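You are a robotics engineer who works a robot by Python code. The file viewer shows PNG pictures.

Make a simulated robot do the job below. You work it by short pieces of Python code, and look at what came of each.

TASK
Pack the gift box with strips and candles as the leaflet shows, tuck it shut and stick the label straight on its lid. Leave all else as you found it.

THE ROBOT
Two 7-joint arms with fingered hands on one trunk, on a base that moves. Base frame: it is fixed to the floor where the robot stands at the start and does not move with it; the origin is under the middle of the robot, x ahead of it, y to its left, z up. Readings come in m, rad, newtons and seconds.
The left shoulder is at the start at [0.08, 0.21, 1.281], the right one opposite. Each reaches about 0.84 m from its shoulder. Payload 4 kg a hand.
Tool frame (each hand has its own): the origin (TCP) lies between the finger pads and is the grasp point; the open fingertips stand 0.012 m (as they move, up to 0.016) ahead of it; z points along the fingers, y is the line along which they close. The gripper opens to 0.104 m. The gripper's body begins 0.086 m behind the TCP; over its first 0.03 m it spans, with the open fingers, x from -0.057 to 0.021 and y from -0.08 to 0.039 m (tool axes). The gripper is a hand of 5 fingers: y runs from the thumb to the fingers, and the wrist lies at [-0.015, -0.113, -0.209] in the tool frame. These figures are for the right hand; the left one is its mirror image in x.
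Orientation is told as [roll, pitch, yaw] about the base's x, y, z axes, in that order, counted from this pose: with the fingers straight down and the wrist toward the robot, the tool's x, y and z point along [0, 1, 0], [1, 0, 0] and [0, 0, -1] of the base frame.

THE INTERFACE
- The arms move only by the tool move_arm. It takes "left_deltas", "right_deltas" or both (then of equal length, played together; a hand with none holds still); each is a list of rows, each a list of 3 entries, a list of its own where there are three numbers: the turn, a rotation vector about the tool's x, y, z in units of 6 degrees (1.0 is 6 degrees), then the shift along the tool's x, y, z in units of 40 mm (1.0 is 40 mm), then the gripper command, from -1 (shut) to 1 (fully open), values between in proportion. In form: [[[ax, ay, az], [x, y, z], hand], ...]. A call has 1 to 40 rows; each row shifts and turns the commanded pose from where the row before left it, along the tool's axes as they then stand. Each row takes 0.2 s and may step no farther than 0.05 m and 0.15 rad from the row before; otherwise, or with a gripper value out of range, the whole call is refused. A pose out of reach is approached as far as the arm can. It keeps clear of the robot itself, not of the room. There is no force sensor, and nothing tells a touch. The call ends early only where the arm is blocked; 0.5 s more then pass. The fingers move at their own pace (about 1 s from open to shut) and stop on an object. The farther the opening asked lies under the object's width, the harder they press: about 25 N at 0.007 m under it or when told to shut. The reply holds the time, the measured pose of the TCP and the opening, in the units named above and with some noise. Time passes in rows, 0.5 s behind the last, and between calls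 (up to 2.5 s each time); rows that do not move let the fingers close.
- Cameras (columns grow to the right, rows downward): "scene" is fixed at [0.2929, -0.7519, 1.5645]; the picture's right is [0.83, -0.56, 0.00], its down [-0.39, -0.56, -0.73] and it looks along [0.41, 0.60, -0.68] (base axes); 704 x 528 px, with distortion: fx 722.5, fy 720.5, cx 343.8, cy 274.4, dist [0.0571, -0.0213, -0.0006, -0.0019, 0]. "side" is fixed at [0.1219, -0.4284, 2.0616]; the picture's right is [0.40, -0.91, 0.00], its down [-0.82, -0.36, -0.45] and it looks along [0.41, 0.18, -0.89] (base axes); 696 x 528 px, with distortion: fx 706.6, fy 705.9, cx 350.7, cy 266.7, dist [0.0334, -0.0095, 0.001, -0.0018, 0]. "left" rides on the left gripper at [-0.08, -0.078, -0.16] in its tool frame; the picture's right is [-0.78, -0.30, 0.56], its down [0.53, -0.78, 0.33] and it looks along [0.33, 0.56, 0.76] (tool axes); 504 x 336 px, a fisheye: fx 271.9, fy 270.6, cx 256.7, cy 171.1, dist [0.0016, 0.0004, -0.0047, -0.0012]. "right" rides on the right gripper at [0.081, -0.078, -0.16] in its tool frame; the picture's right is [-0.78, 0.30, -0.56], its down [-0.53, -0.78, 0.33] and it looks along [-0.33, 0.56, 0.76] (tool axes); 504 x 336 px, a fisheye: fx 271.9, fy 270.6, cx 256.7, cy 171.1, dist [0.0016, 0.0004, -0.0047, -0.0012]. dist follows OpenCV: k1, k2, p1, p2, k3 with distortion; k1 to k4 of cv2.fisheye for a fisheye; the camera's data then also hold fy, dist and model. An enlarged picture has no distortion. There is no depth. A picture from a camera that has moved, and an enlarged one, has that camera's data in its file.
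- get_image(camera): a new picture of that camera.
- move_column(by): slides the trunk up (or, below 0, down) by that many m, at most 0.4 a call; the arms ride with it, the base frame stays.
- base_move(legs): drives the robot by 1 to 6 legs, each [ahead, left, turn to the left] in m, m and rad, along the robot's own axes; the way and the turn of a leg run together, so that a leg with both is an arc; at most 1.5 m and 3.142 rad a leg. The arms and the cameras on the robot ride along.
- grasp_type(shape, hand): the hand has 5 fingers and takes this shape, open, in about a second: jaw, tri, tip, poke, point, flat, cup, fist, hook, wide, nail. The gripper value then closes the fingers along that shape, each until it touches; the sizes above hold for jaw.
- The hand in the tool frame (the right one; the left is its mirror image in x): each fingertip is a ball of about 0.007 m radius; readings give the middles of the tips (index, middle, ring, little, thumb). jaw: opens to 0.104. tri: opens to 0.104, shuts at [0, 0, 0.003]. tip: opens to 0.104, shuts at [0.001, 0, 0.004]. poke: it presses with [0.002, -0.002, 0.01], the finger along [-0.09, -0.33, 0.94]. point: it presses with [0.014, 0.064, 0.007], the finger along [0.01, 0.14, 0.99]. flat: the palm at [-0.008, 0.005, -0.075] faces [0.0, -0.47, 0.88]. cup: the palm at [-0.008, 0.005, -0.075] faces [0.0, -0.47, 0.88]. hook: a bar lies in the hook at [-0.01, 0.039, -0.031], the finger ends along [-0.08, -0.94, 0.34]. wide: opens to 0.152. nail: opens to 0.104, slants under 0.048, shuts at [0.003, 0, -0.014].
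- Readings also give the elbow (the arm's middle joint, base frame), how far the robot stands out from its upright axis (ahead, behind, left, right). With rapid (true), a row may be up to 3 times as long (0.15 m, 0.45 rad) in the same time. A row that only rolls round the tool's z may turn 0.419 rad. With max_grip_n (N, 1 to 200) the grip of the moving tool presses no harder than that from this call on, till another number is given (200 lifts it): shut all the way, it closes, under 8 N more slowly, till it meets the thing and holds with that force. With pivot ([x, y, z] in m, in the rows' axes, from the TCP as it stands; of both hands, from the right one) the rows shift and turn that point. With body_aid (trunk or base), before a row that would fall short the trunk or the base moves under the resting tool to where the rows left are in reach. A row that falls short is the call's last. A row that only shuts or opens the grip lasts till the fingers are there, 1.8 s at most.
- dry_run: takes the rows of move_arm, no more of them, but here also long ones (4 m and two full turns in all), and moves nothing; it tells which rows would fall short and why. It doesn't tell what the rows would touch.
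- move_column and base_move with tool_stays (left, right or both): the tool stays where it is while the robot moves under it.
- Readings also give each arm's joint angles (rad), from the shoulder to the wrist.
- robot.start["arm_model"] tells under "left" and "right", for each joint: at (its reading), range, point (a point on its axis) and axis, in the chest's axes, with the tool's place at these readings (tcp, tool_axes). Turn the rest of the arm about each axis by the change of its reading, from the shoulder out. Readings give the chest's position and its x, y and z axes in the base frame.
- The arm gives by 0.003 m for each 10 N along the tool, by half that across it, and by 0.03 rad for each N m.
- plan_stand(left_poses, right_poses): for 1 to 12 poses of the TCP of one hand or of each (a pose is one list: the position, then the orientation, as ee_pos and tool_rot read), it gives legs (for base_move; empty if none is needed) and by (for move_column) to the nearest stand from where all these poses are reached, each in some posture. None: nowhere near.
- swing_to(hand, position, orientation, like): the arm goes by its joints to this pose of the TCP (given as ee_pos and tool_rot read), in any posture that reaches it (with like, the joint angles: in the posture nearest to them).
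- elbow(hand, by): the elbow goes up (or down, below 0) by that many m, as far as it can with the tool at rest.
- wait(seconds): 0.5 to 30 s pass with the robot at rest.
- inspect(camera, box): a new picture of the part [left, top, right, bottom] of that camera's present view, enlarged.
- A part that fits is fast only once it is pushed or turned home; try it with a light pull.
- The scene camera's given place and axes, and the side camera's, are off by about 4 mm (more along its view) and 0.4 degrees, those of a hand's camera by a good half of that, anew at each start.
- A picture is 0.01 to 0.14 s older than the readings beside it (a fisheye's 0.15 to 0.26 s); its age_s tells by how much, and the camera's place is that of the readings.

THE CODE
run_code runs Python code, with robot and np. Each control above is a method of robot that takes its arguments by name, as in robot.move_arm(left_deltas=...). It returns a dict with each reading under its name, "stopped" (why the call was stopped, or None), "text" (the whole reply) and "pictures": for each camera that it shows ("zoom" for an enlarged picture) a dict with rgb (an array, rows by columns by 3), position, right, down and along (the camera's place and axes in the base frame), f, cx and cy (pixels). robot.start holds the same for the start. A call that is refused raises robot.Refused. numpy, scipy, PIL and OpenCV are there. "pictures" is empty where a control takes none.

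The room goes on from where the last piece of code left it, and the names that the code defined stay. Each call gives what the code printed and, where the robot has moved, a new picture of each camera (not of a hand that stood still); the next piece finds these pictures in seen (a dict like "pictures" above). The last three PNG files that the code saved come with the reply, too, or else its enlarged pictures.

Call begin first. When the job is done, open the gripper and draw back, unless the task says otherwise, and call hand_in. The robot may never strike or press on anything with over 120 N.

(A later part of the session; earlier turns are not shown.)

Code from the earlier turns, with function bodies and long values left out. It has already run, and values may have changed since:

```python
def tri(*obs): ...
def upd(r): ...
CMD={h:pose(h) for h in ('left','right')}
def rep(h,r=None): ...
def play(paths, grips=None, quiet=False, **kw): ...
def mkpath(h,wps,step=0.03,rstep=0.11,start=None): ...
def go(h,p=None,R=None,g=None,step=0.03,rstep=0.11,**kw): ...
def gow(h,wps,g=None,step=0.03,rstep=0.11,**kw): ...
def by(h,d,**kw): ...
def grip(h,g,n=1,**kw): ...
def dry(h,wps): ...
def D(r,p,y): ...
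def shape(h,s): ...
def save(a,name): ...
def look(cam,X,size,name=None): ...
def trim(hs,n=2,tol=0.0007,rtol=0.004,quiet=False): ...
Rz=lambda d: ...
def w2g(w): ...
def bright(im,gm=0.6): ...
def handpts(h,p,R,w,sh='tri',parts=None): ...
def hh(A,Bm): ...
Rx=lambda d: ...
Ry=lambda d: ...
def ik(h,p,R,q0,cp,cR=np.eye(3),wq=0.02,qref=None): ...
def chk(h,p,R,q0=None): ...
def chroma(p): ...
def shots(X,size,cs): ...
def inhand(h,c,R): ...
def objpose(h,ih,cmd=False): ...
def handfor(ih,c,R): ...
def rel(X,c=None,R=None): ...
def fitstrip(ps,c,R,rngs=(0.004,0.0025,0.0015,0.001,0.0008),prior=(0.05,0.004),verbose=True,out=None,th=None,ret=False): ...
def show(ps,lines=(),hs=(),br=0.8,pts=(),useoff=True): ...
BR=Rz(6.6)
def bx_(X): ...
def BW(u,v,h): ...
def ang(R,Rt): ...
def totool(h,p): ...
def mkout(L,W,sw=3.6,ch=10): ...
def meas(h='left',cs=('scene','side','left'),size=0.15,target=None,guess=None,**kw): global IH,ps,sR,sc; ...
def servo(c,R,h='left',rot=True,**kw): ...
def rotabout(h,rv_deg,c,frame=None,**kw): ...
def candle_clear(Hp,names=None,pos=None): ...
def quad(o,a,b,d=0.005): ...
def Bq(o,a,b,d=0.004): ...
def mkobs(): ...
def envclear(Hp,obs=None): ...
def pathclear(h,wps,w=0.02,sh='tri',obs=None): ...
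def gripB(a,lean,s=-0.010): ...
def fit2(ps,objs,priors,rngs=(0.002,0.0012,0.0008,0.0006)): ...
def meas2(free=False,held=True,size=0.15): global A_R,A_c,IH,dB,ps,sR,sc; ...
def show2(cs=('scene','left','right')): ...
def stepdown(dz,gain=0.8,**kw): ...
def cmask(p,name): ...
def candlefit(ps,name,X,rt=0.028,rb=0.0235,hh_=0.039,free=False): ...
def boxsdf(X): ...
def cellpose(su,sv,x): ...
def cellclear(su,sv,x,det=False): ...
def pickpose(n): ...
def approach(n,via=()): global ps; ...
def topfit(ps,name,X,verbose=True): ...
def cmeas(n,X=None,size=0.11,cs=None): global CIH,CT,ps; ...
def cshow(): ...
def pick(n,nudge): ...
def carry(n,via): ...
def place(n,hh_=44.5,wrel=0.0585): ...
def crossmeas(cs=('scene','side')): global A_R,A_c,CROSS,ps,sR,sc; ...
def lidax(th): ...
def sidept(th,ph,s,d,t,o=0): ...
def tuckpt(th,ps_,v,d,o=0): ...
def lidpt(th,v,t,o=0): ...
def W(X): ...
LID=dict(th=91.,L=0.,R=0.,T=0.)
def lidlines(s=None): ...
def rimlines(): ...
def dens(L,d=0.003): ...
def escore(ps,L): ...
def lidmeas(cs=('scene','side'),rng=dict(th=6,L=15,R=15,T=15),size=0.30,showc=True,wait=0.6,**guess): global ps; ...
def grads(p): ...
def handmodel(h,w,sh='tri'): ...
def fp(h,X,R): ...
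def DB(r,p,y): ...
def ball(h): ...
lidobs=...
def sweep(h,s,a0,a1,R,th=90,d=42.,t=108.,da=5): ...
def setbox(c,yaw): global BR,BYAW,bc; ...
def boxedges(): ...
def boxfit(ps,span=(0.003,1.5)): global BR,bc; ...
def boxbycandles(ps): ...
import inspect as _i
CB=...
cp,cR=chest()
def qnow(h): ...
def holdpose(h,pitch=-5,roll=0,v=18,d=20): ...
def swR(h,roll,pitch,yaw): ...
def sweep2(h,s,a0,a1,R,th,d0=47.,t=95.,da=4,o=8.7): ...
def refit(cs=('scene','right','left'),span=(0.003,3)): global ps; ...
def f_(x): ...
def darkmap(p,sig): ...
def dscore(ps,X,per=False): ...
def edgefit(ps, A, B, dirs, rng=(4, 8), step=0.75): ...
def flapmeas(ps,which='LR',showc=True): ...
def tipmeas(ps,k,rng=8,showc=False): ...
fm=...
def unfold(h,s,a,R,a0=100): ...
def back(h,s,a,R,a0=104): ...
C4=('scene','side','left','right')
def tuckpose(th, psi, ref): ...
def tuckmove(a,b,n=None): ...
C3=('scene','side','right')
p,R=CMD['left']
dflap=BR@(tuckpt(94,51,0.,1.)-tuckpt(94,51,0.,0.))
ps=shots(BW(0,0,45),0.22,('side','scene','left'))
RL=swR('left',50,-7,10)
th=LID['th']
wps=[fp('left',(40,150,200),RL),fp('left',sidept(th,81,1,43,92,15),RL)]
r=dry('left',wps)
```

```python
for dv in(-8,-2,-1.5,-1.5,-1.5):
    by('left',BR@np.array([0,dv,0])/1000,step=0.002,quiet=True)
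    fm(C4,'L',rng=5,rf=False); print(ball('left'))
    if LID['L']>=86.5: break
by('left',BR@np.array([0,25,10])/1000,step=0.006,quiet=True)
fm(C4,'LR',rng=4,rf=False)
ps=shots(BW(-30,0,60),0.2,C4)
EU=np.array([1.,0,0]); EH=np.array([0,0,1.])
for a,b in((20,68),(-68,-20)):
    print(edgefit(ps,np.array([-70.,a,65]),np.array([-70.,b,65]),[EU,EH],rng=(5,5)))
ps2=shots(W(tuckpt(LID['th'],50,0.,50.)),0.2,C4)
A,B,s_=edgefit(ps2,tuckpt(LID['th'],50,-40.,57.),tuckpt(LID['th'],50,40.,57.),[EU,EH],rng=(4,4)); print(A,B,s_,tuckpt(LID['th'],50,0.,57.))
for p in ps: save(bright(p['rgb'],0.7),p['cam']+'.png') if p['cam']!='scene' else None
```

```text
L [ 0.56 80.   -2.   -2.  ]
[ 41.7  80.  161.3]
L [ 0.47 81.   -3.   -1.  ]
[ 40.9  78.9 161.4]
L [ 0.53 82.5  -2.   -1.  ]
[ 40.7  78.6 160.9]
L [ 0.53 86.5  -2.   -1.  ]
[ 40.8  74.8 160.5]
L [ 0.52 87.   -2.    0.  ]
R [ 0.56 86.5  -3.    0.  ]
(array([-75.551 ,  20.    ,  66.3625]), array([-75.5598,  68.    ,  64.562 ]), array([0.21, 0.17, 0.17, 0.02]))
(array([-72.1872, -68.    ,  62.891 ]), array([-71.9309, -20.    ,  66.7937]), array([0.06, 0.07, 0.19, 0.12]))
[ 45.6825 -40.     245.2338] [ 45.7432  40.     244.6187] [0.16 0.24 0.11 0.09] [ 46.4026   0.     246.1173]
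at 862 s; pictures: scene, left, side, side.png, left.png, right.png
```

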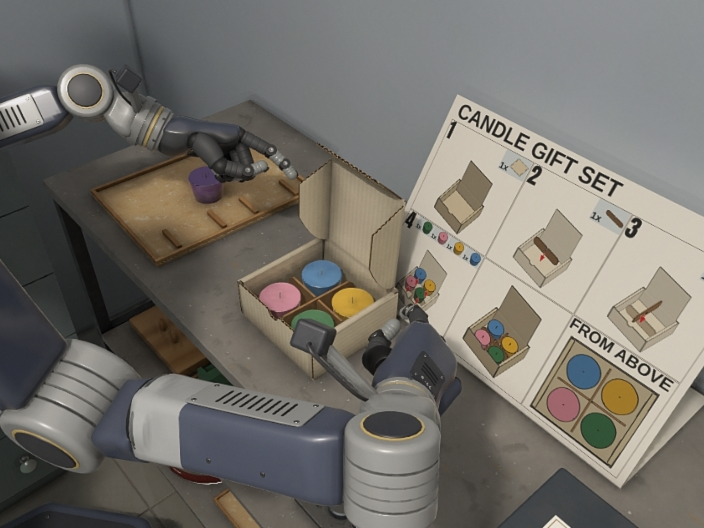

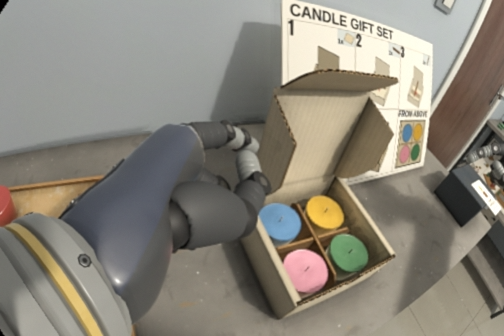

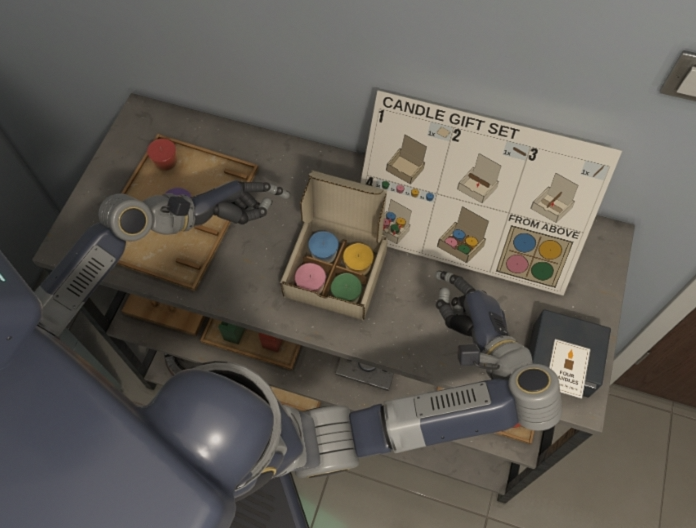

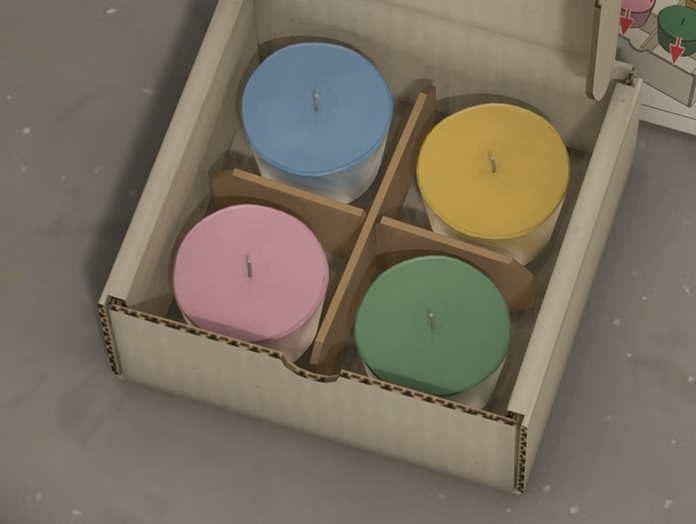

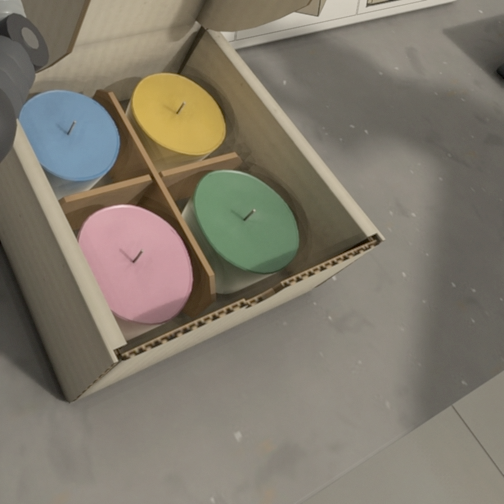

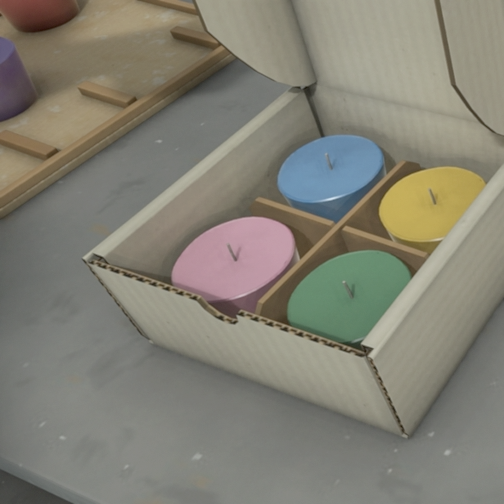

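```python
P={p['cam']:p for p in ps}
for nm,o in {'FL':((112,306),(122,356),(101,263)),'FR':((516,422),(372,241),(362,352)),'NL':((282,356),None,(200,299)),'NR':((340,374),None,(240,314))}.items():
    X,e=tri(*[(P[c],*uv) for c,uv in zip(('side','left','right'),o) if uv]); print(nm,bx_(X),e)
X=BW(70,-68,66); ps=shots(X,0.09,('side','left','right'))
show(ps,lidlines()+rimlines(),useoff=False,br=0.7)
```

```text
FL [-73.7  73.8  61.3] [0.0008, 0.0006, 0.0005]
FR [-73.  -75.4  62.7] [0.0018, 0.0008, 0.0014]
NL [-75.2   9.3  64.7] [0.0007, 0.0007]
NR [-75.1 -12.3  63.6] [0.0006, 0.0006]
at 862 s; pictures: side.png, left.png, right.png
```

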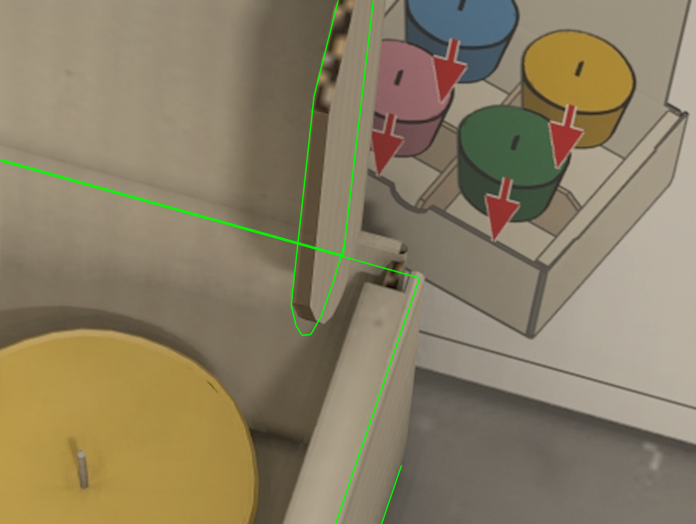

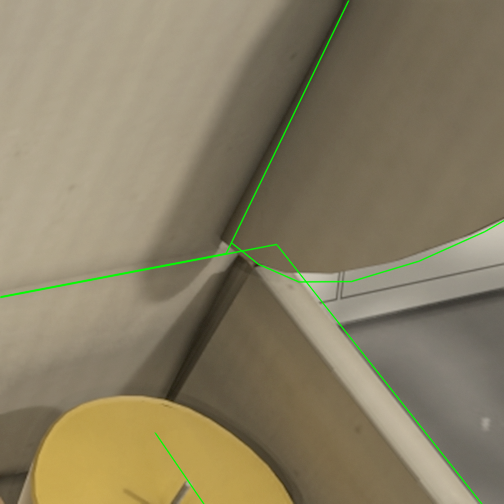

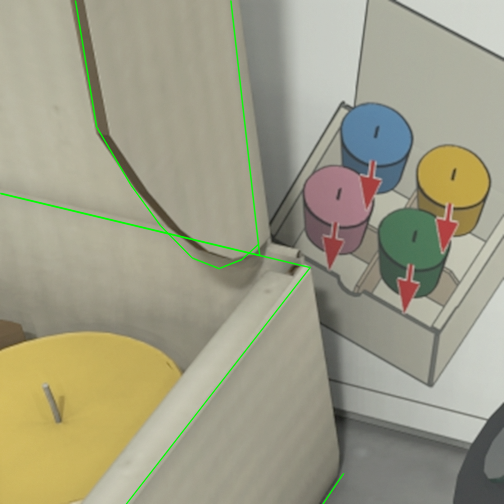

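```python
def Apose(th,psi,v=0.,o=8.7,d0=49.,extra=0.):
    al=th-psi                        # flap direction above the horizontal
    pit=-np.clip((20-al)*0.42,0,45)
    d=d0-7*np.deg2rad((46-al)+pit)+extra
    R=BR@Rz(20)@Rx(8)@BR.T@DB(0,0,0); R=BR@Ry(pit)@BR.T@R
    return fp('right',tuckpt(th,psi,v,d,o),R),d,pit
q=qnow('right')
for th_,ps_ in((96,50),(94,75),(90,100),(75,100),(60,100),(45,100),(30,103),(22,105),(19.5,105)):
    (p,R),d,pit=Apose(th_,ps_); q=chk('right',p,R,q); ob=lidobs({**LID,'th':th_,'T':ps_}); Hp=handpts('right',p,R,0,'point')
    print(th_,ps_,'d',round(d,1),'pit',round(pit),envclear({k:v for k,v in Hp.items() if k!='index'},ob),envclear({'index':Hp['index'][:-4]},ob),'ball',tuckpt(th_,ps_,0.,d,8.7).round(1),'tip',tuckpt(th_,ps_,0.,57.).round(1))
```

```text
right [ 0.06  0.61  0.06  1.69  0.41 -1.77 -0.34] err 0.0 margin 0.23 elbow [ 0.376  -0.2485  1.0749] wrist [ 0.5844 -0.2786  1.2895]
96 50 d 49.0 pit 0 (0.0235, 'T', 'ring') (0.0133, 'T', 'index') ball [ 59.    0.  246.5] tip [ 47.2   0.  246.2]
   right [ 0.07  0.52  0.06  1.75  0.42 -1.75 -0.36] err 0.0 margin 0.26 elbow [ 0.3518 -0.2481  1.0617] wrist [ 0.5655 -0.2807  1.2706]
94 75 d 45.8 pit 0 (0.0266, 'T', 'ring') (0.0172, 'T', 'index') ball [ 41.4   0.  228.8] tip [ 28.    0.  224.2]
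   right [ 0.09  0.24  0.08  1.89  0.5  -1.44 -0.51] err 0.0 margin 0.57 elbow [ 0.2734 -0.2439  1.0361] wrist [ 0.5125 -0.2866  1.2132]
90 100 d 43.7 pit -13 (0.0296, 'T', 'ring') (0.0183, 'T', 'index') ball [ 27.5   0.  207. ] tip [ 15.9   0.  196.1]
   right [ 0.11  0.01  0.11  2.    0.6  -1.25 -0.65] err 0.0 margin 0.57 elbow [ 0.2033 -0.2367  1.0319] wrist [ 0.4613 -0.2922  1.1758]
75 100 d 42.6 pit -19 (0.0313, 'T', 'ring') (0.0183, 'T', 'index') ball [ -6.9   0.  191. ] tip [-16.3   0.  177.1]
   right [ 0.11 -0.22  0.14  2.01  0.77 -1.01 -0.88] err 0.0 margin 0.56 elbow [ 0.1376 -0.2287  1.0433] wrist [ 0.4176 -0.297   1.1285]
60 100 d 41.6 pit -25 (0.0331, 'T', 'ring') (0.0179, 'T', 'index') ball [-36.2   0.  167. ] tip [-42.4   0.  150.4]
   right [ 0.13 -0.37  0.15  1.92  1.06 -0.8  -1.24] err 0.0 margin 0.65 elbow [ 0.0939 -0.2216  1.06  ] wrist [ 0.3836 -0.3008  1.0732]
45 100 d 40.5 pit -32 (0.0345, 'T', 'ring') (0.0172, 'T', 'index') ball [-58.4   0.  136.4] tip [-60.7   0.  117.9]
   right [ 0.28 -0.42  0.08  1.72  1.47 -0.77 -1.78] err 0.001 margin 0.73 elbow [ 0.0854 -0.1998  1.0665] wrist [ 0.3611 -0.3033  1.006 ]
30 103 d 39.2 pit -39 (0.0354, 'T', 'ring') (0.0158, 'T', 'index') ball [-70.3   0.  100.3] tip [-67.2   0.   80.7]
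   right [ 0.39 -0.4   0.03  1.58  1.65 -0.83 -2.04] err 0.001 margin 0.75 elbow [ 0.0945 -0.1881  1.0641] wrist [ 0.3547 -0.304   0.9682]
22 105 d 38.5 pit -43 (0.0337, 'walls', 'ring') (0.0148, 'T', 'index') ball [-72.5   0.   80.3] tip [-66.1   0.   60.9]
   right [ 0.42 -0.4   0.01  1.54  1.69 -0.85 -2.1 ] err 0.001 margin 0.76 elbow [ 0.0978 -0.1861  1.063 ] wrist [ 0.3534 -0.3042  0.9576]
19.5 105 d 38.3 pit -44 (0.0312, 'walls', 'ring') (0.0145, 'T', 'index') ball [-73.1   0.   74.2] tip [-65.9   0.   54.9]
at 862 s; pictures: none, as the robot has not moved
```

```python
go('left',*fp('left',(10,170,200),RL))
(p0,R0),_,_=Apose(96,50,o=30); (p1,R1),_,_=Apose(96,50,o=12)
wps=[fp('right',(-10,-150,300),BR@Rz(20)@Rx(20)@D(0,-12,0)),fp('right',(60,-40,290),R0),(p0,R0),(p1,R1)]
print(pathclear('right',wps,0,'point',lidobs()))
r=dry('right',wps)
if 'every row' in r['text']:
    gow('right',wps,step=0.025); trim('right'); print(ball('right'),tuckpt(96,50,0.,49.,12))
    lidmeas(cs=C4,rng=dict(th=2.25,L=0,R=0,T=4.5),showc=False); show(ps,lidlines(),hs=('right',),useoff=False)
```

```text
left pos [0.5841 0.0195 1.0283] rpy [-50.4  -4.6   1.9] w 0.0 err mm [-3.9 -1.2  3.6] deg [-0.2 -0.2  0.3] q [-0.   -0.09  0.03  1.95  0.78 -1.06  0.18]
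(0.0056, 'T', 'index')
every row is in reach
right fingertips at the last pose, as now bent (base frame): [[0.717, -0.147, 1.087], [0.703, -0.226, 1.132], [0.715, -0.238, 1.133], [0.724, -0.247, 1.134], [0.7, -0.174, 1.113]]
right pos [ 0.6903 -0.2044  1.0784] rpy [15.1 -3.4 52. ] w 0.0961 err mm [-1.1  1.9 -2.8] deg [ 7.7  1.8 25.8] q [ 0.5   0.86 -0.48  1.26  1.09 -1.68 -0.62]
Traceback (most recent call last):
  File "code133", line 7, in <module>
    gow('right',wps,step=0.025); trim('right'); print(ball('right'),tuckpt(96,50,0.,49.,12))
                                 ~~~~^^^^^^^^^
  File "code9", line 9, in trim
    play({h:[tg[h],tg[h]] for h in hs},quiet=True)
    ~~~~^^^^^^^^^^^^^^^^^^^^^^^^^^^^^^^^^^^^^^^^^^
  File "code7", line 33, in play
    r=upd(robot.move_arm(**a,**kw))
          ~~~~~~~~~~~~~~^^^^^^^^^^
Refused: row 1 steps farther than a row can; nothing moved
at 868 s; pictures: scene, right, left, side
```

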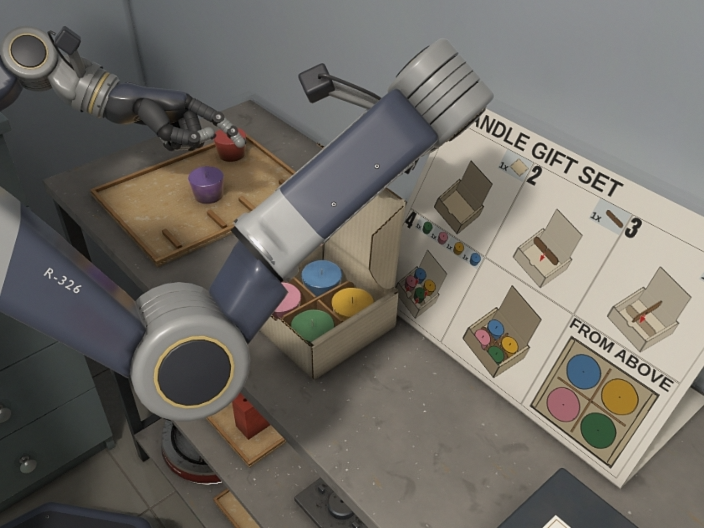

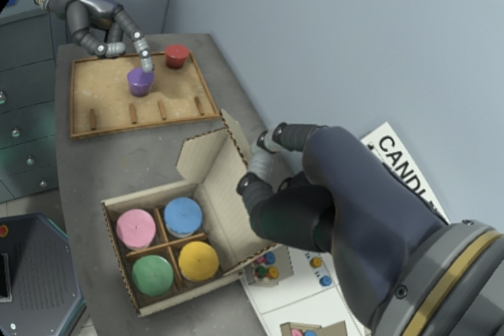

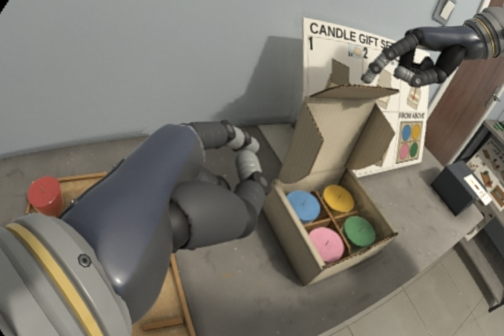

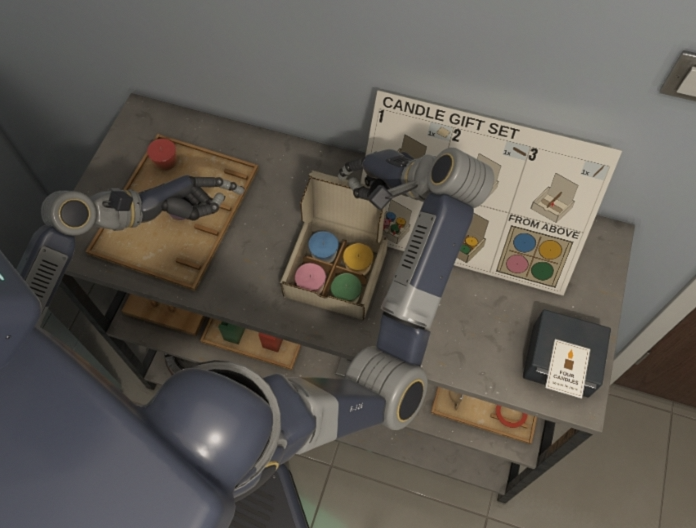

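```python
R0=np.array([[0,1,0],[1,0,0],[0,0,-1.]])
CMD['right']=(p1,R1)
upd(robot.wait(seconds=0.5)); rep('right'); rep('left'); print(ball('right'))
used=set()
for k,f in list(globals().items()):
    if _i.isfunction(f): used|=set(f.__code__.co_names)
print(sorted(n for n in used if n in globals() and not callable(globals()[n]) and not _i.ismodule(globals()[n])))
```

```text
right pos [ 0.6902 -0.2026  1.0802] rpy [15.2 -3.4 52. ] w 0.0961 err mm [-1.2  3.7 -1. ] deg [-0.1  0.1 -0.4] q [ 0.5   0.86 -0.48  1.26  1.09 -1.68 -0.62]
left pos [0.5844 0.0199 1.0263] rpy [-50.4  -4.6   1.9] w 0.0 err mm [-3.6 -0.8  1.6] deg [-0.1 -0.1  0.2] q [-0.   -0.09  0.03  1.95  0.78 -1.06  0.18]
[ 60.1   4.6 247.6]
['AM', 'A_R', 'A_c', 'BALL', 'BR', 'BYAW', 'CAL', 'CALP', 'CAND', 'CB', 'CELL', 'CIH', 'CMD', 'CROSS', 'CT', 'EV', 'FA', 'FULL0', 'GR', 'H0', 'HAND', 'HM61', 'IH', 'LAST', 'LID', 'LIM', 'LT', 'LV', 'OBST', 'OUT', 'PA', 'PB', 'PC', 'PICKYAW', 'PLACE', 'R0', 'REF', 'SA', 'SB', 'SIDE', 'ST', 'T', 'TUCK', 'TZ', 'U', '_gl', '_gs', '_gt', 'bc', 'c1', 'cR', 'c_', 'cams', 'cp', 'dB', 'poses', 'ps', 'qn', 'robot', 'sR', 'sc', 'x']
at 868 s; pictures: scene, side
```

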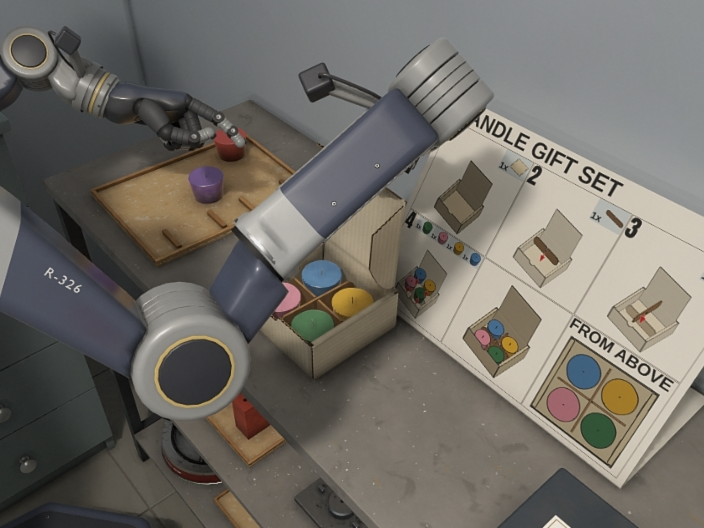

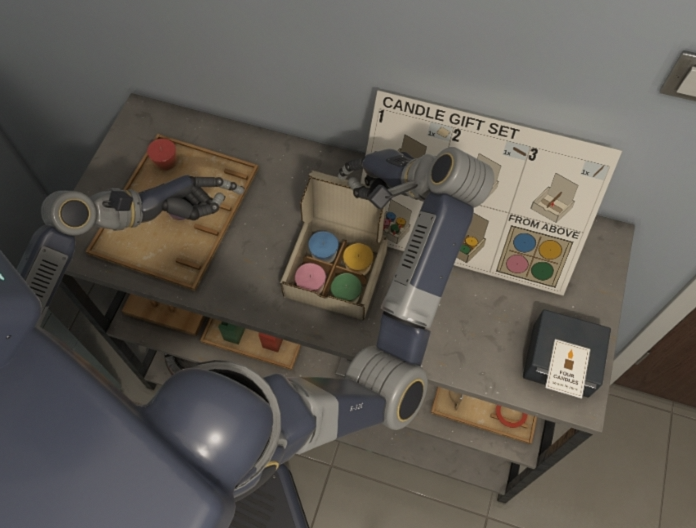

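```python
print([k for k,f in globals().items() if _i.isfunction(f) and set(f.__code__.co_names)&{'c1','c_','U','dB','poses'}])
Rn=CMD['right'][1]
(pa,Ra),_,_=Apose(96,50,o=28); (pb,Rb),_,_=Apose(96,50,o=12)
wps=[fp('right',tuckpt(96,50,0.,49.,28),Rn),(pa,Ra),(pb,Rb)]
print(pathclear('right',wps,0,'point',lidobs()))
r=dry('right',wps)
if 'every row' in r['text']:
    gow('right',wps,step=0.012); trim('right'); print(ball('right'),tuckpt(96,50,0.,49.,12))
    lidmeas(cs=C4,rng=dict(th=2.25,L=0,R=0,T=4.5),showc=False); show(ps,lidlines(),hs=('right',),useoff=False)
```

```text
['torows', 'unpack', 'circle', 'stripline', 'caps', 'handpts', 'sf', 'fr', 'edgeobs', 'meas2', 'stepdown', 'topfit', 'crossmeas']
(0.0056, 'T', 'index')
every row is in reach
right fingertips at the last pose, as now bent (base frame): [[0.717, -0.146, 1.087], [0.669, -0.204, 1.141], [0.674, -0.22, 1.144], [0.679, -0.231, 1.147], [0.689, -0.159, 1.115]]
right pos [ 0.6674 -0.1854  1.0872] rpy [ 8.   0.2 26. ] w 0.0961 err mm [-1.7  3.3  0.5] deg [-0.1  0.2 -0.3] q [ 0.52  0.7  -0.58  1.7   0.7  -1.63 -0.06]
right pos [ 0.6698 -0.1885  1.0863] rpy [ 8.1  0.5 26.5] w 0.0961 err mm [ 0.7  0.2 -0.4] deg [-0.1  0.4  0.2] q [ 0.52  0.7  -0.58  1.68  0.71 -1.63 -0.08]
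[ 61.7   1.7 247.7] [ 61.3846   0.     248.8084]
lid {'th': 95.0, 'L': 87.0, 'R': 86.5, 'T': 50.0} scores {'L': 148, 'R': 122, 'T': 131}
at 874 s; pictures: scene, right, side, side.png, left.png, right.png
```

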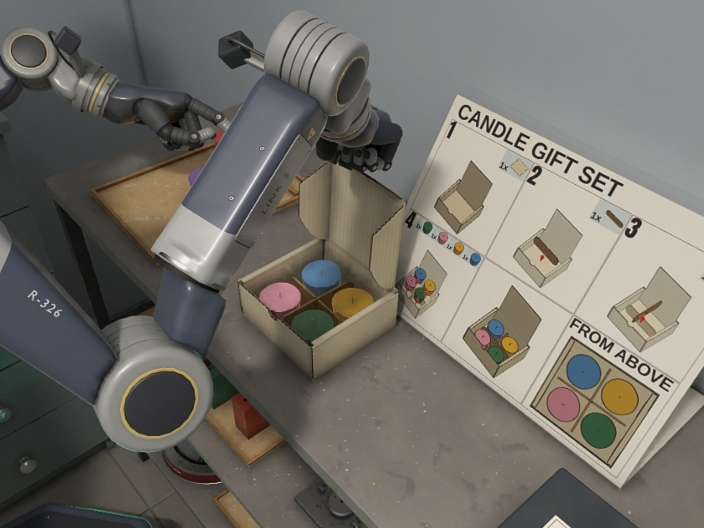

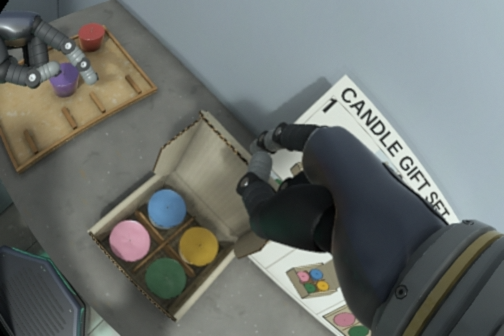

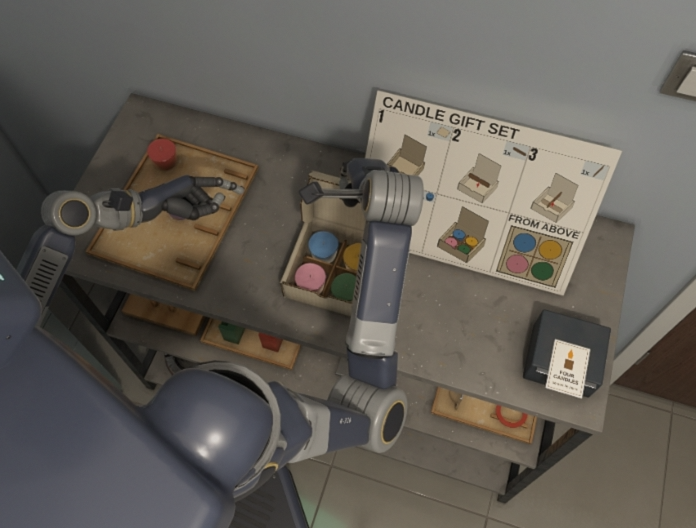

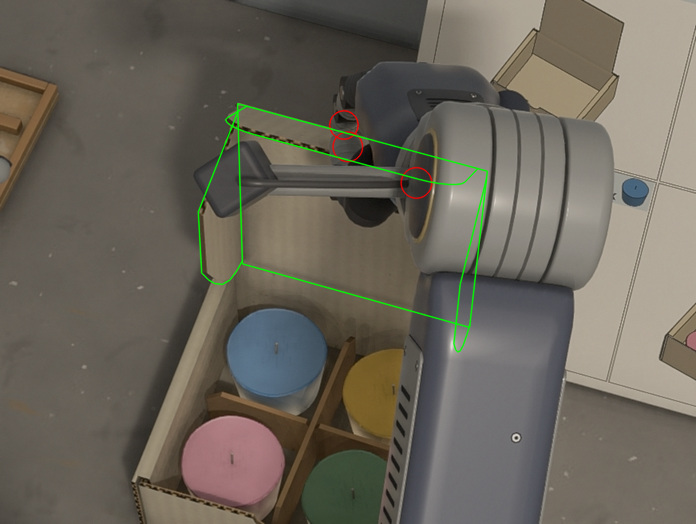

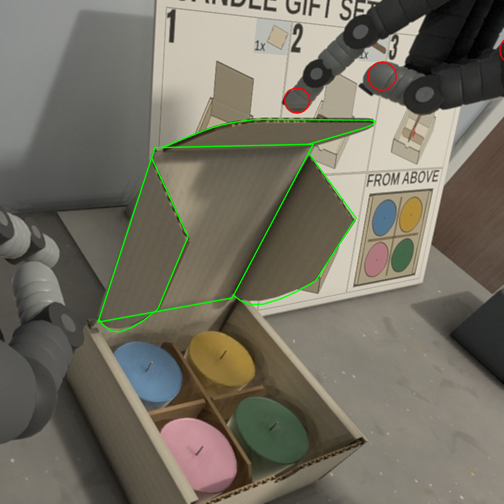

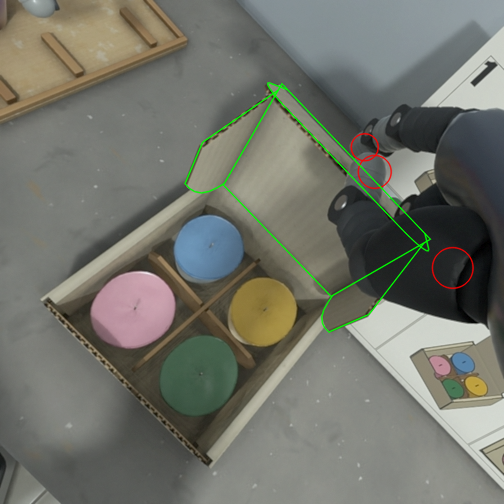

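```python
def Amove(a,b,n=None,**kw):
    n=n or int(abs(b[1]-a[1])/3+abs(b[0]-a[0])/2)+1
    return play({'right':[Apose(*(np.array(a)+(np.array(b)-np.array(a))*k/n),**kw)[0] for k in range(0,n+1)]},quiet=True)
def oncrease(X,th,psi):
    X=np.array(X)-tuckpt(th,psi,0.,0.); ed=tuckpt(th,psi,0.,1.)-tuckpt(th,psi,0.,0.); eo=tuckpt(th,psi,0.,0.,1)-tuckpt(th,psi,0.,0.)
    return np.round([X@ed,X[1],X@eo],1)
Amove((95,50),(92,85))
lidmeas(cs=C4,rng=dict(th=9,L=0,R=0,T=18),showc=False,th=88.,T=78.); show(ps,lidlines()+rimlines(),hs=('right',),useoff=False)
print('ball on flap d,v,o',oncrease(ball('right'),LID['th'],LID['T']),'planned d',Apose(92,85)[1])
```

```text
lid {'th': 91.0, 'L': 87.0, 'R': 86.5, 'T': 84.0} scores {'L': 155, 'R': 102, 'T': 106}
ball on flap d,v,o [43.4  1.7  8.3] planned d 44.902315982167714
at 878 s; pictures: scene, right, side, side.png, left.png, right.png
```

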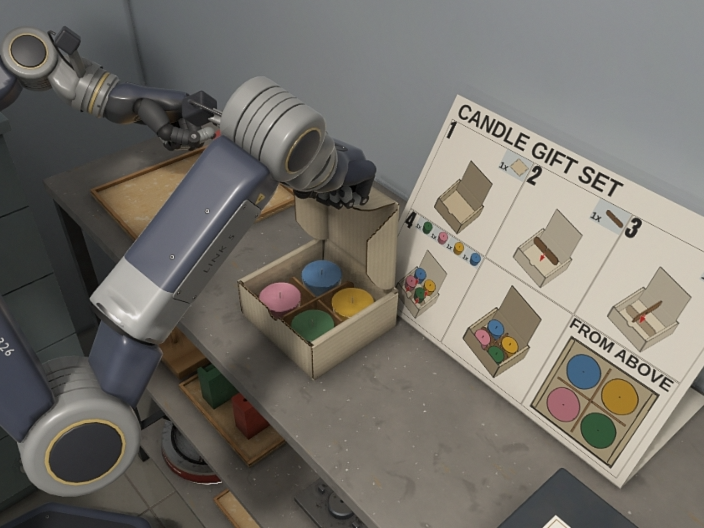

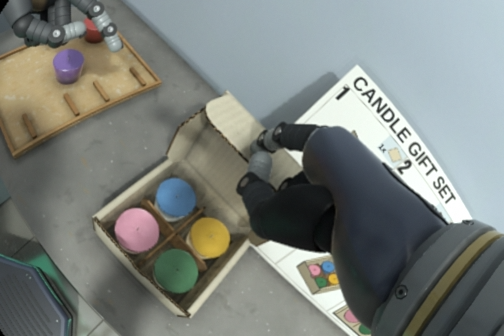

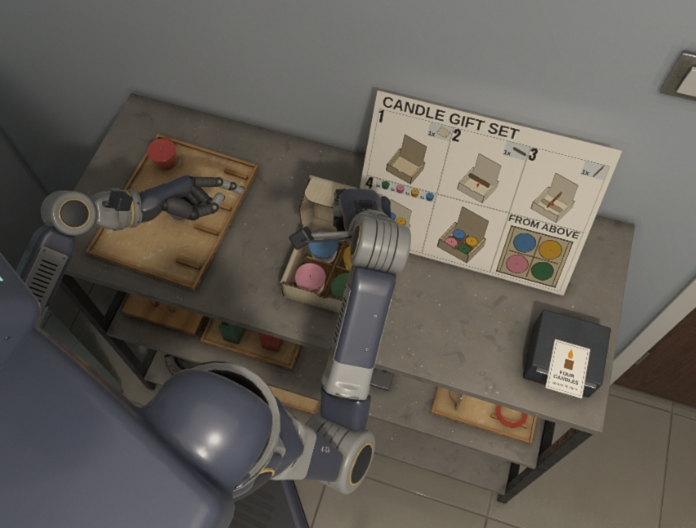

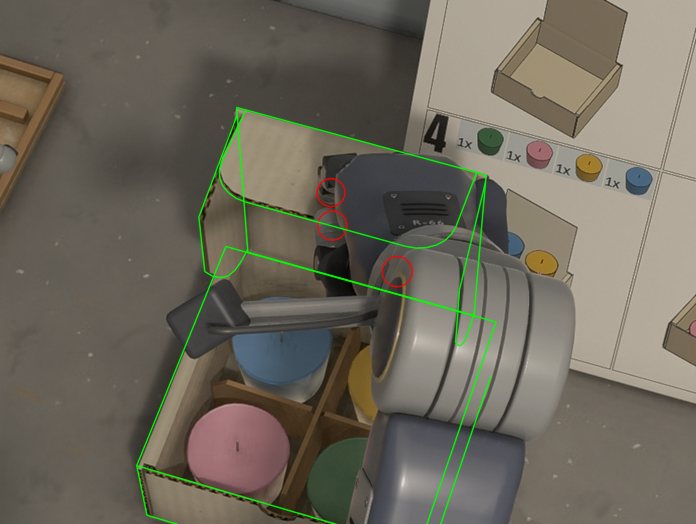

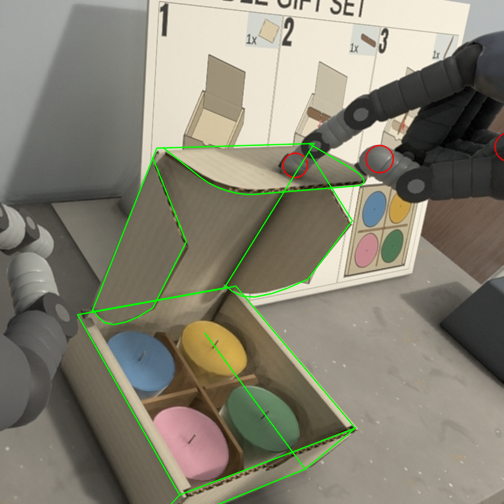

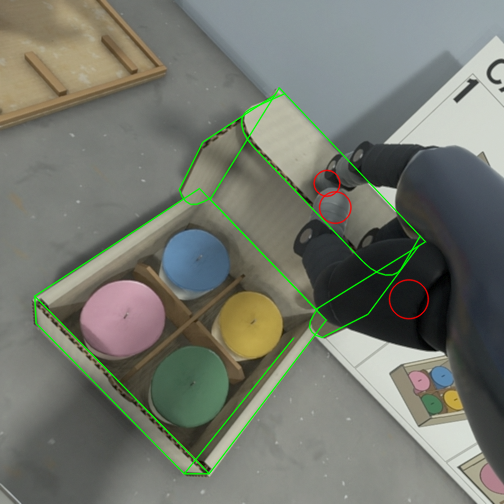

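```python
Amove((92,85),(86,100)); Amove((86,100),(58,100))
refit(C4,span=(0.003,1.5))
lidmeas(cs=C4,rng=dict(th=6,L=6,R=6,T=9),showc=False,th=58.,T=100.,wait=0); show(ps,lidlines(),hs=('right',),useoff=False)
print('ball on flap d,v,o',oncrease(ball('right'),LID['th'],LID['T']),'planned d',Apose(58,100)[1])
```

```text
box [ 0.6566 -0.1576  0.8397] yaw 6.67 score 940 moved [-1.7 -1.5  0.4]
lid {'th': 62.5, 'L': 87.0, 'R': 85.0, 'T': 101.5} scores {'L': 133, 'R': 90, 'T': 98}
ball on flap d,v,o [52.2  2.7  9.6] planned d 41.43015796825019
at 884 s; pictures: scene, right, side, side.png, left.png, right.png
```

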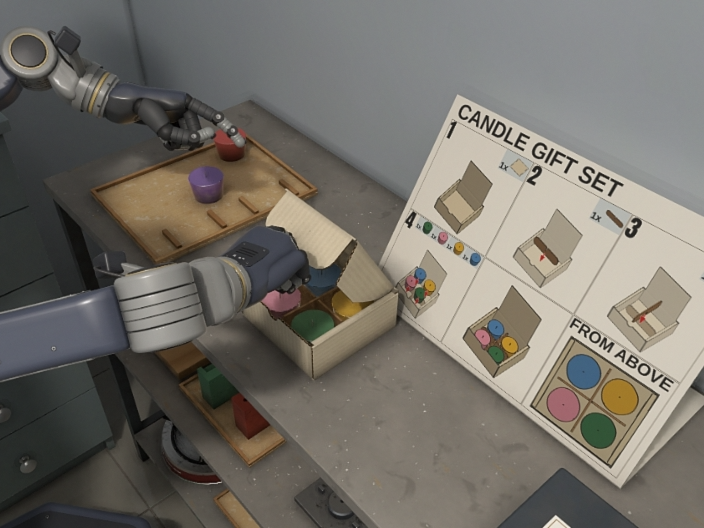

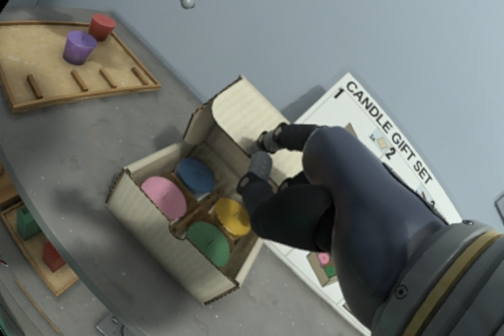

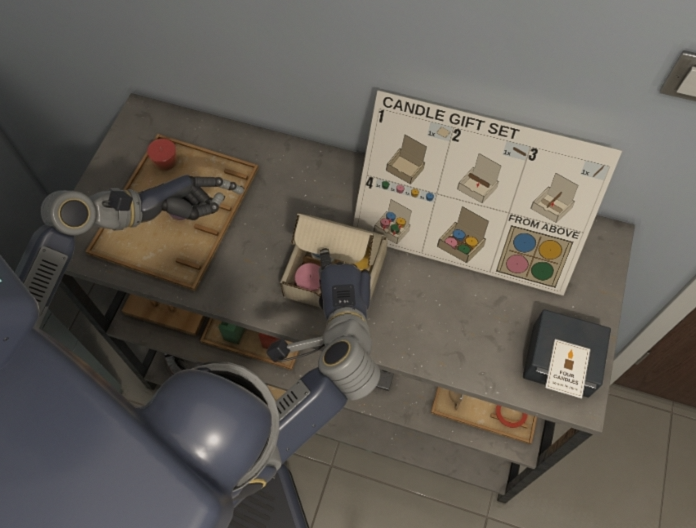

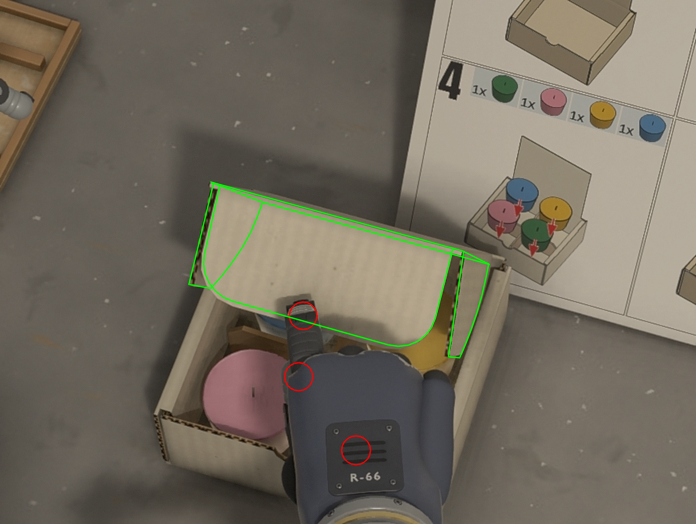

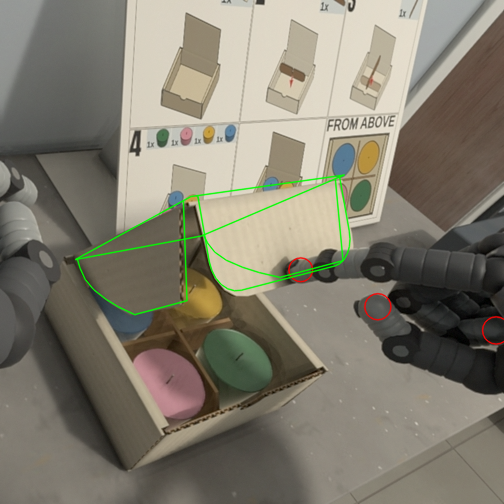

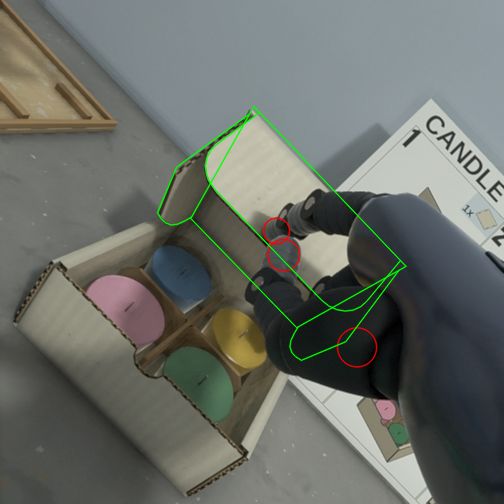

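```python
a=look('left',BW(55,68,70),0.09,'left.png'); b=look('scene',BW(50,-68,70),0.11,'scene.png'); c=look('right',BW(50,68,70),0.11,'right.png')
for p in (a,b,c): save(bright(p['rgb'],0.65),p['cam']+'.png')
```

```text
at 884 s; pictures: left.png, scene.png, right.png
```

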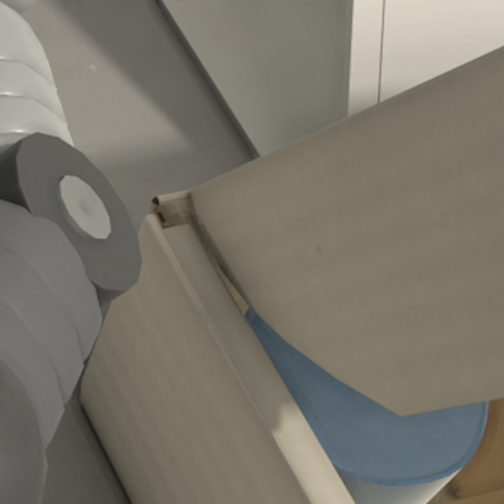

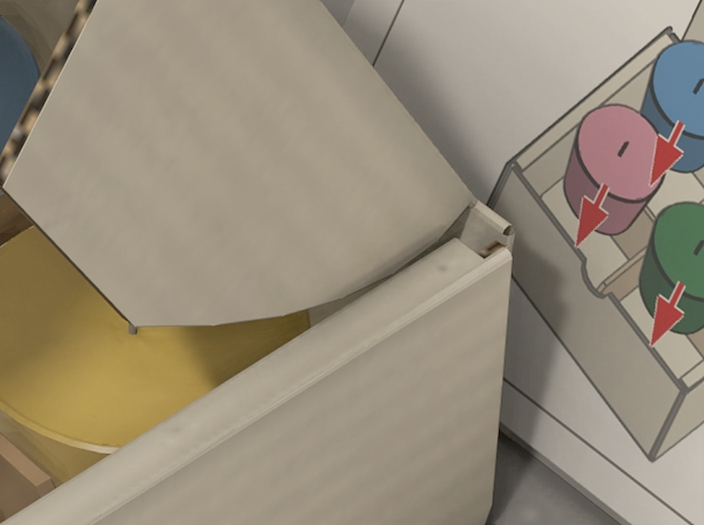

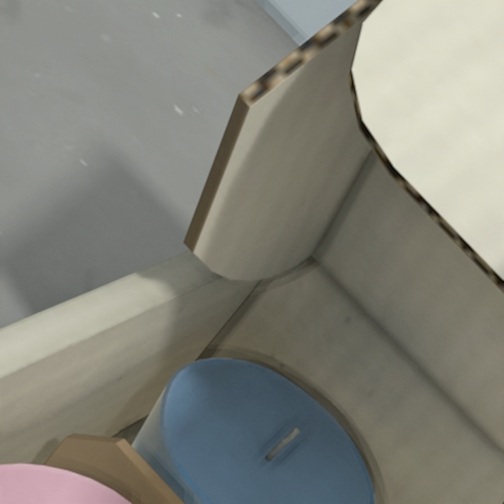

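```python
def Bpose(th,t,v,R,o=8.7): return fp('left',lidpt(th,v,t,o),R)
res=[]
for yaw in(45,60,75,90):
  for roll in(0,20,35):
    for pit in(0,15):
        R=BR@Rx(-roll)@Rz(-yaw)@D(0,pit,0)
        out=[];q=qnow('left')
        for th_,t_ in((62.5,122),(45,115),(22,110),(2,110)):
            p,_=Bpose(th_,t_,25.,R); q,e,m=ik('left',p,R,q,cp,cR); Hp=handpts('left',p,R,0,'point'); ob=lidobs({**LID,'th':th_})
            hr=handpts('right',*Apose(max(th_,20),103)[0],0,'point')
            out.append((e,m,envclear({k:v for k,v in Hp.items() if k!='index'},ob),envclear({'index':Hp['index'][:-4]},ob),hh(Hp,hr)))
        print(yaw,roll,pit,'e %.3f m %.2f'%(max(o[0] for o in out),min(o[1] for o in out)),min(o[2] for o in out),min(o[3] for o in out),min(o[4] for o in out))
```

```text
45 0 0 e 0.000 m 0.57 (0.0064, 'T', 'thumb') (0.0087, 'lid', 'index') (0.0308, 'index', 'index')
45 0 15 e 0.000 m 0.31 (0.0132, 'T', 'thumb') (0.0114, 'lid', 'index') (0.0308, 'index', 'index')
45 20 0 e 0.000 m 0.89 (-0.0016, 'T', 'thumb') (0.0081, 'lid', 'index') (0.0308, 'index', 'index')
45 20 15 e 0.000 m 0.56 (0.0067, 'T', 'thumb') (0.0112, 'lid', 'index') (0.0308, 'index', 'index')
45 35 0 e 0.000 m 1.02 (-0.0067, 'lid', 'thumb') (0.007, 'lid', 'index') (0.0308, 'index', 'index')
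45 35 15 e 0.000 m 0.76 (-0.0011, 'T', 'thumb') (0.0105, 'lid', 'index') (0.0308, 'index', 'index')
60 0 0 e 0.000 m 0.55 (0.0061, 'T', 'thumb') (0.0089, 'lid', 'index') (0.0308, 'index', 'index')
60 0 15 e 0.000 m 0.32 (0.0129, 'T', 'thumb') (0.0108, 'lid', 'index') (0.0308, 'index', 'index')
60 20 0 e 0.000 m 0.82 (-0.0051, 'lid', 'thumb') (0.0083, 'lid', 'index') (0.0308, 'index', 'index')
60 20 15 e 0.000 m 0.54 (0.0049, 'T', 'thumb') (0.0108, 'lid', 'index') (0.0308, 'index', 'index')
60 35 0 e 0.000 m 0.96 (-0.0068, 'L', 'thumb') (0.0072, 'lid', 'index') (0.0308, 'index', 'index')
60 35 15 e 0.000 m 0.71 (-0.0037, 'T', 'thumb') (0.0101, 'lid', 'index') (0.0308, 'index', 'index')
75 0 0 e 0.000 m 0.48 (0.0063, 'T', 'thumb') (0.0092, 'lid', 'index') (0.0308, 'index', 'index')
75 0 15 e 0.000 m 0.31 (0.0138, 'T', 'thumb') (0.0102, 'lid', 'index') (0.0308, 'index', 'index')
75 20 0 e 0.000 m 0.69 (-0.0047, 'lid', 'thumb') (0.0086, 'lid', 'index') (0.0308, 'index', 'index')
75 20 15 e 0.000 m 0.50 (0.0048, 'T', 'thumb') (0.0102, 'lid', 'index') (0.0308, 'index', 'index')
75 35 0 e 0.000 m 0.78 (-0.0069, 'lid', 'thumb') (0.0075, 'lid', 'index') (0.0308, 'index', 'index')
75 35 15 e 0.000 m 0.64 (-0.0025, 'lid', 'thumb') (0.0095, 'lid', 'index') (0.0308, 'index', 'index')
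90 0 0 e 0.000 m 0.41 (0.0102, 'T', 'thumb') (0.0096, 'lid', 'index') (0.0308, 'index', 'index')
90 0 15 e 0.000 m 0.30 (0.0161, 'T', 'thumb') (0.0095, 'lid', 'index') (0.0306, 'index', 'index')
90 20 0 e 0.000 m 0.56 (0.003, 'L', 'thumb') (0.0089, 'lid', 'index') (0.0308, 'index', 'index')
90 20 15 e 0.000 m 0.45 (0.0082, 'T', 'thumb') (0.0095, 'lid', 'index') (0.0308, 'index', 'index')
90 35 0 e 0.000 m 0.61 (-0.0017, 'L', 'thumb') (0.0079, 'lid', 'index') (0.0308, 'index', 'index')
90 35 15 e 0.000 m 0.56 (0.003, 'L', 'thumb') (0.0089, 'lid', 'index') (0.0308, 'index', 'index')
at 884 s; pictures: none, as the robot has not moved
```

```python
RB=BR@Rz(-60)@D(0,8,0)
wps=[fp('left',(45,140,250),BR@Rx(-20)@Rz(-35)@D(0,0,0)),Bpose(62.5,150,35.,RB,45),Bpose(62.5,120,18.,RB,25),Bpose(62.5,120,18.,RB,12)]
print(pathclear('left',wps,0,'point',lidobs()), min(hh(handpts('left',p,R,0,'point'),handpts('right',*CMD['right'],0,'point')) for p,R in mkpath('left',wps)))
r=dry('left',wps)
if 'every row' in r['text']:
    gow('left',wps,step=0.02); trim('left')
    lidmeas(cs=C4,rng=dict(th=6,L=3,R=3,T=9),showc=False); show(ps,lidlines(),hs=('right','left'),useoff=False)
    print('ball on flap d,v,o',oncrease(ball('right'),LID['th'],LID['T']), ball('left'),lidpt(LID['th'],18.,120.,8.7))
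```

```text
(0.0052, 'lid', 'index') (0.0547, 'index', 'index')
every row is in reach
left fingertips at the last pose, as now bent (base frame): [[0.68, -0.137, 1.017], [0.663, -0.074, 1.085], [0.673, -0.063, 1.089], [0.684, -0.057, 1.094], [0.66, -0.116, 1.049]]
left pos [ 0.6547 -0.0777  1.0256] rpy [ -0.1   7.8 -53. ] w 0.0 err mm [-0.6  1.5  0.7] deg [-0.2  0.   0.3] q [-0.23  0.72 -0.31  1.36  0.4  -1.56 -0.3 ]
left pos [ 0.6551 -0.0805  1.0243] rpy [ -0.4   8.3 -53.6] w 0.0 err mm [-0.2 -1.3 -0.6] deg [-0.   0.5 -0.2] q [-0.24  0.73 -0.31  1.34  0.41 -1.56 -0.31]
lid {'th': 63.25, 'L': 85.5, 'R': 85.0, 'T': 100.0} scores {'L': 136, 'R': 95, 'T': 154}
ball on flap d,v,o [54.1  1.7  6.4] [ 25.8  16.  174.9] [ 25.7571  18.     175.5733]
at 891 s; pictures: scene, right, left, side, side.png, left.png, right.png
```

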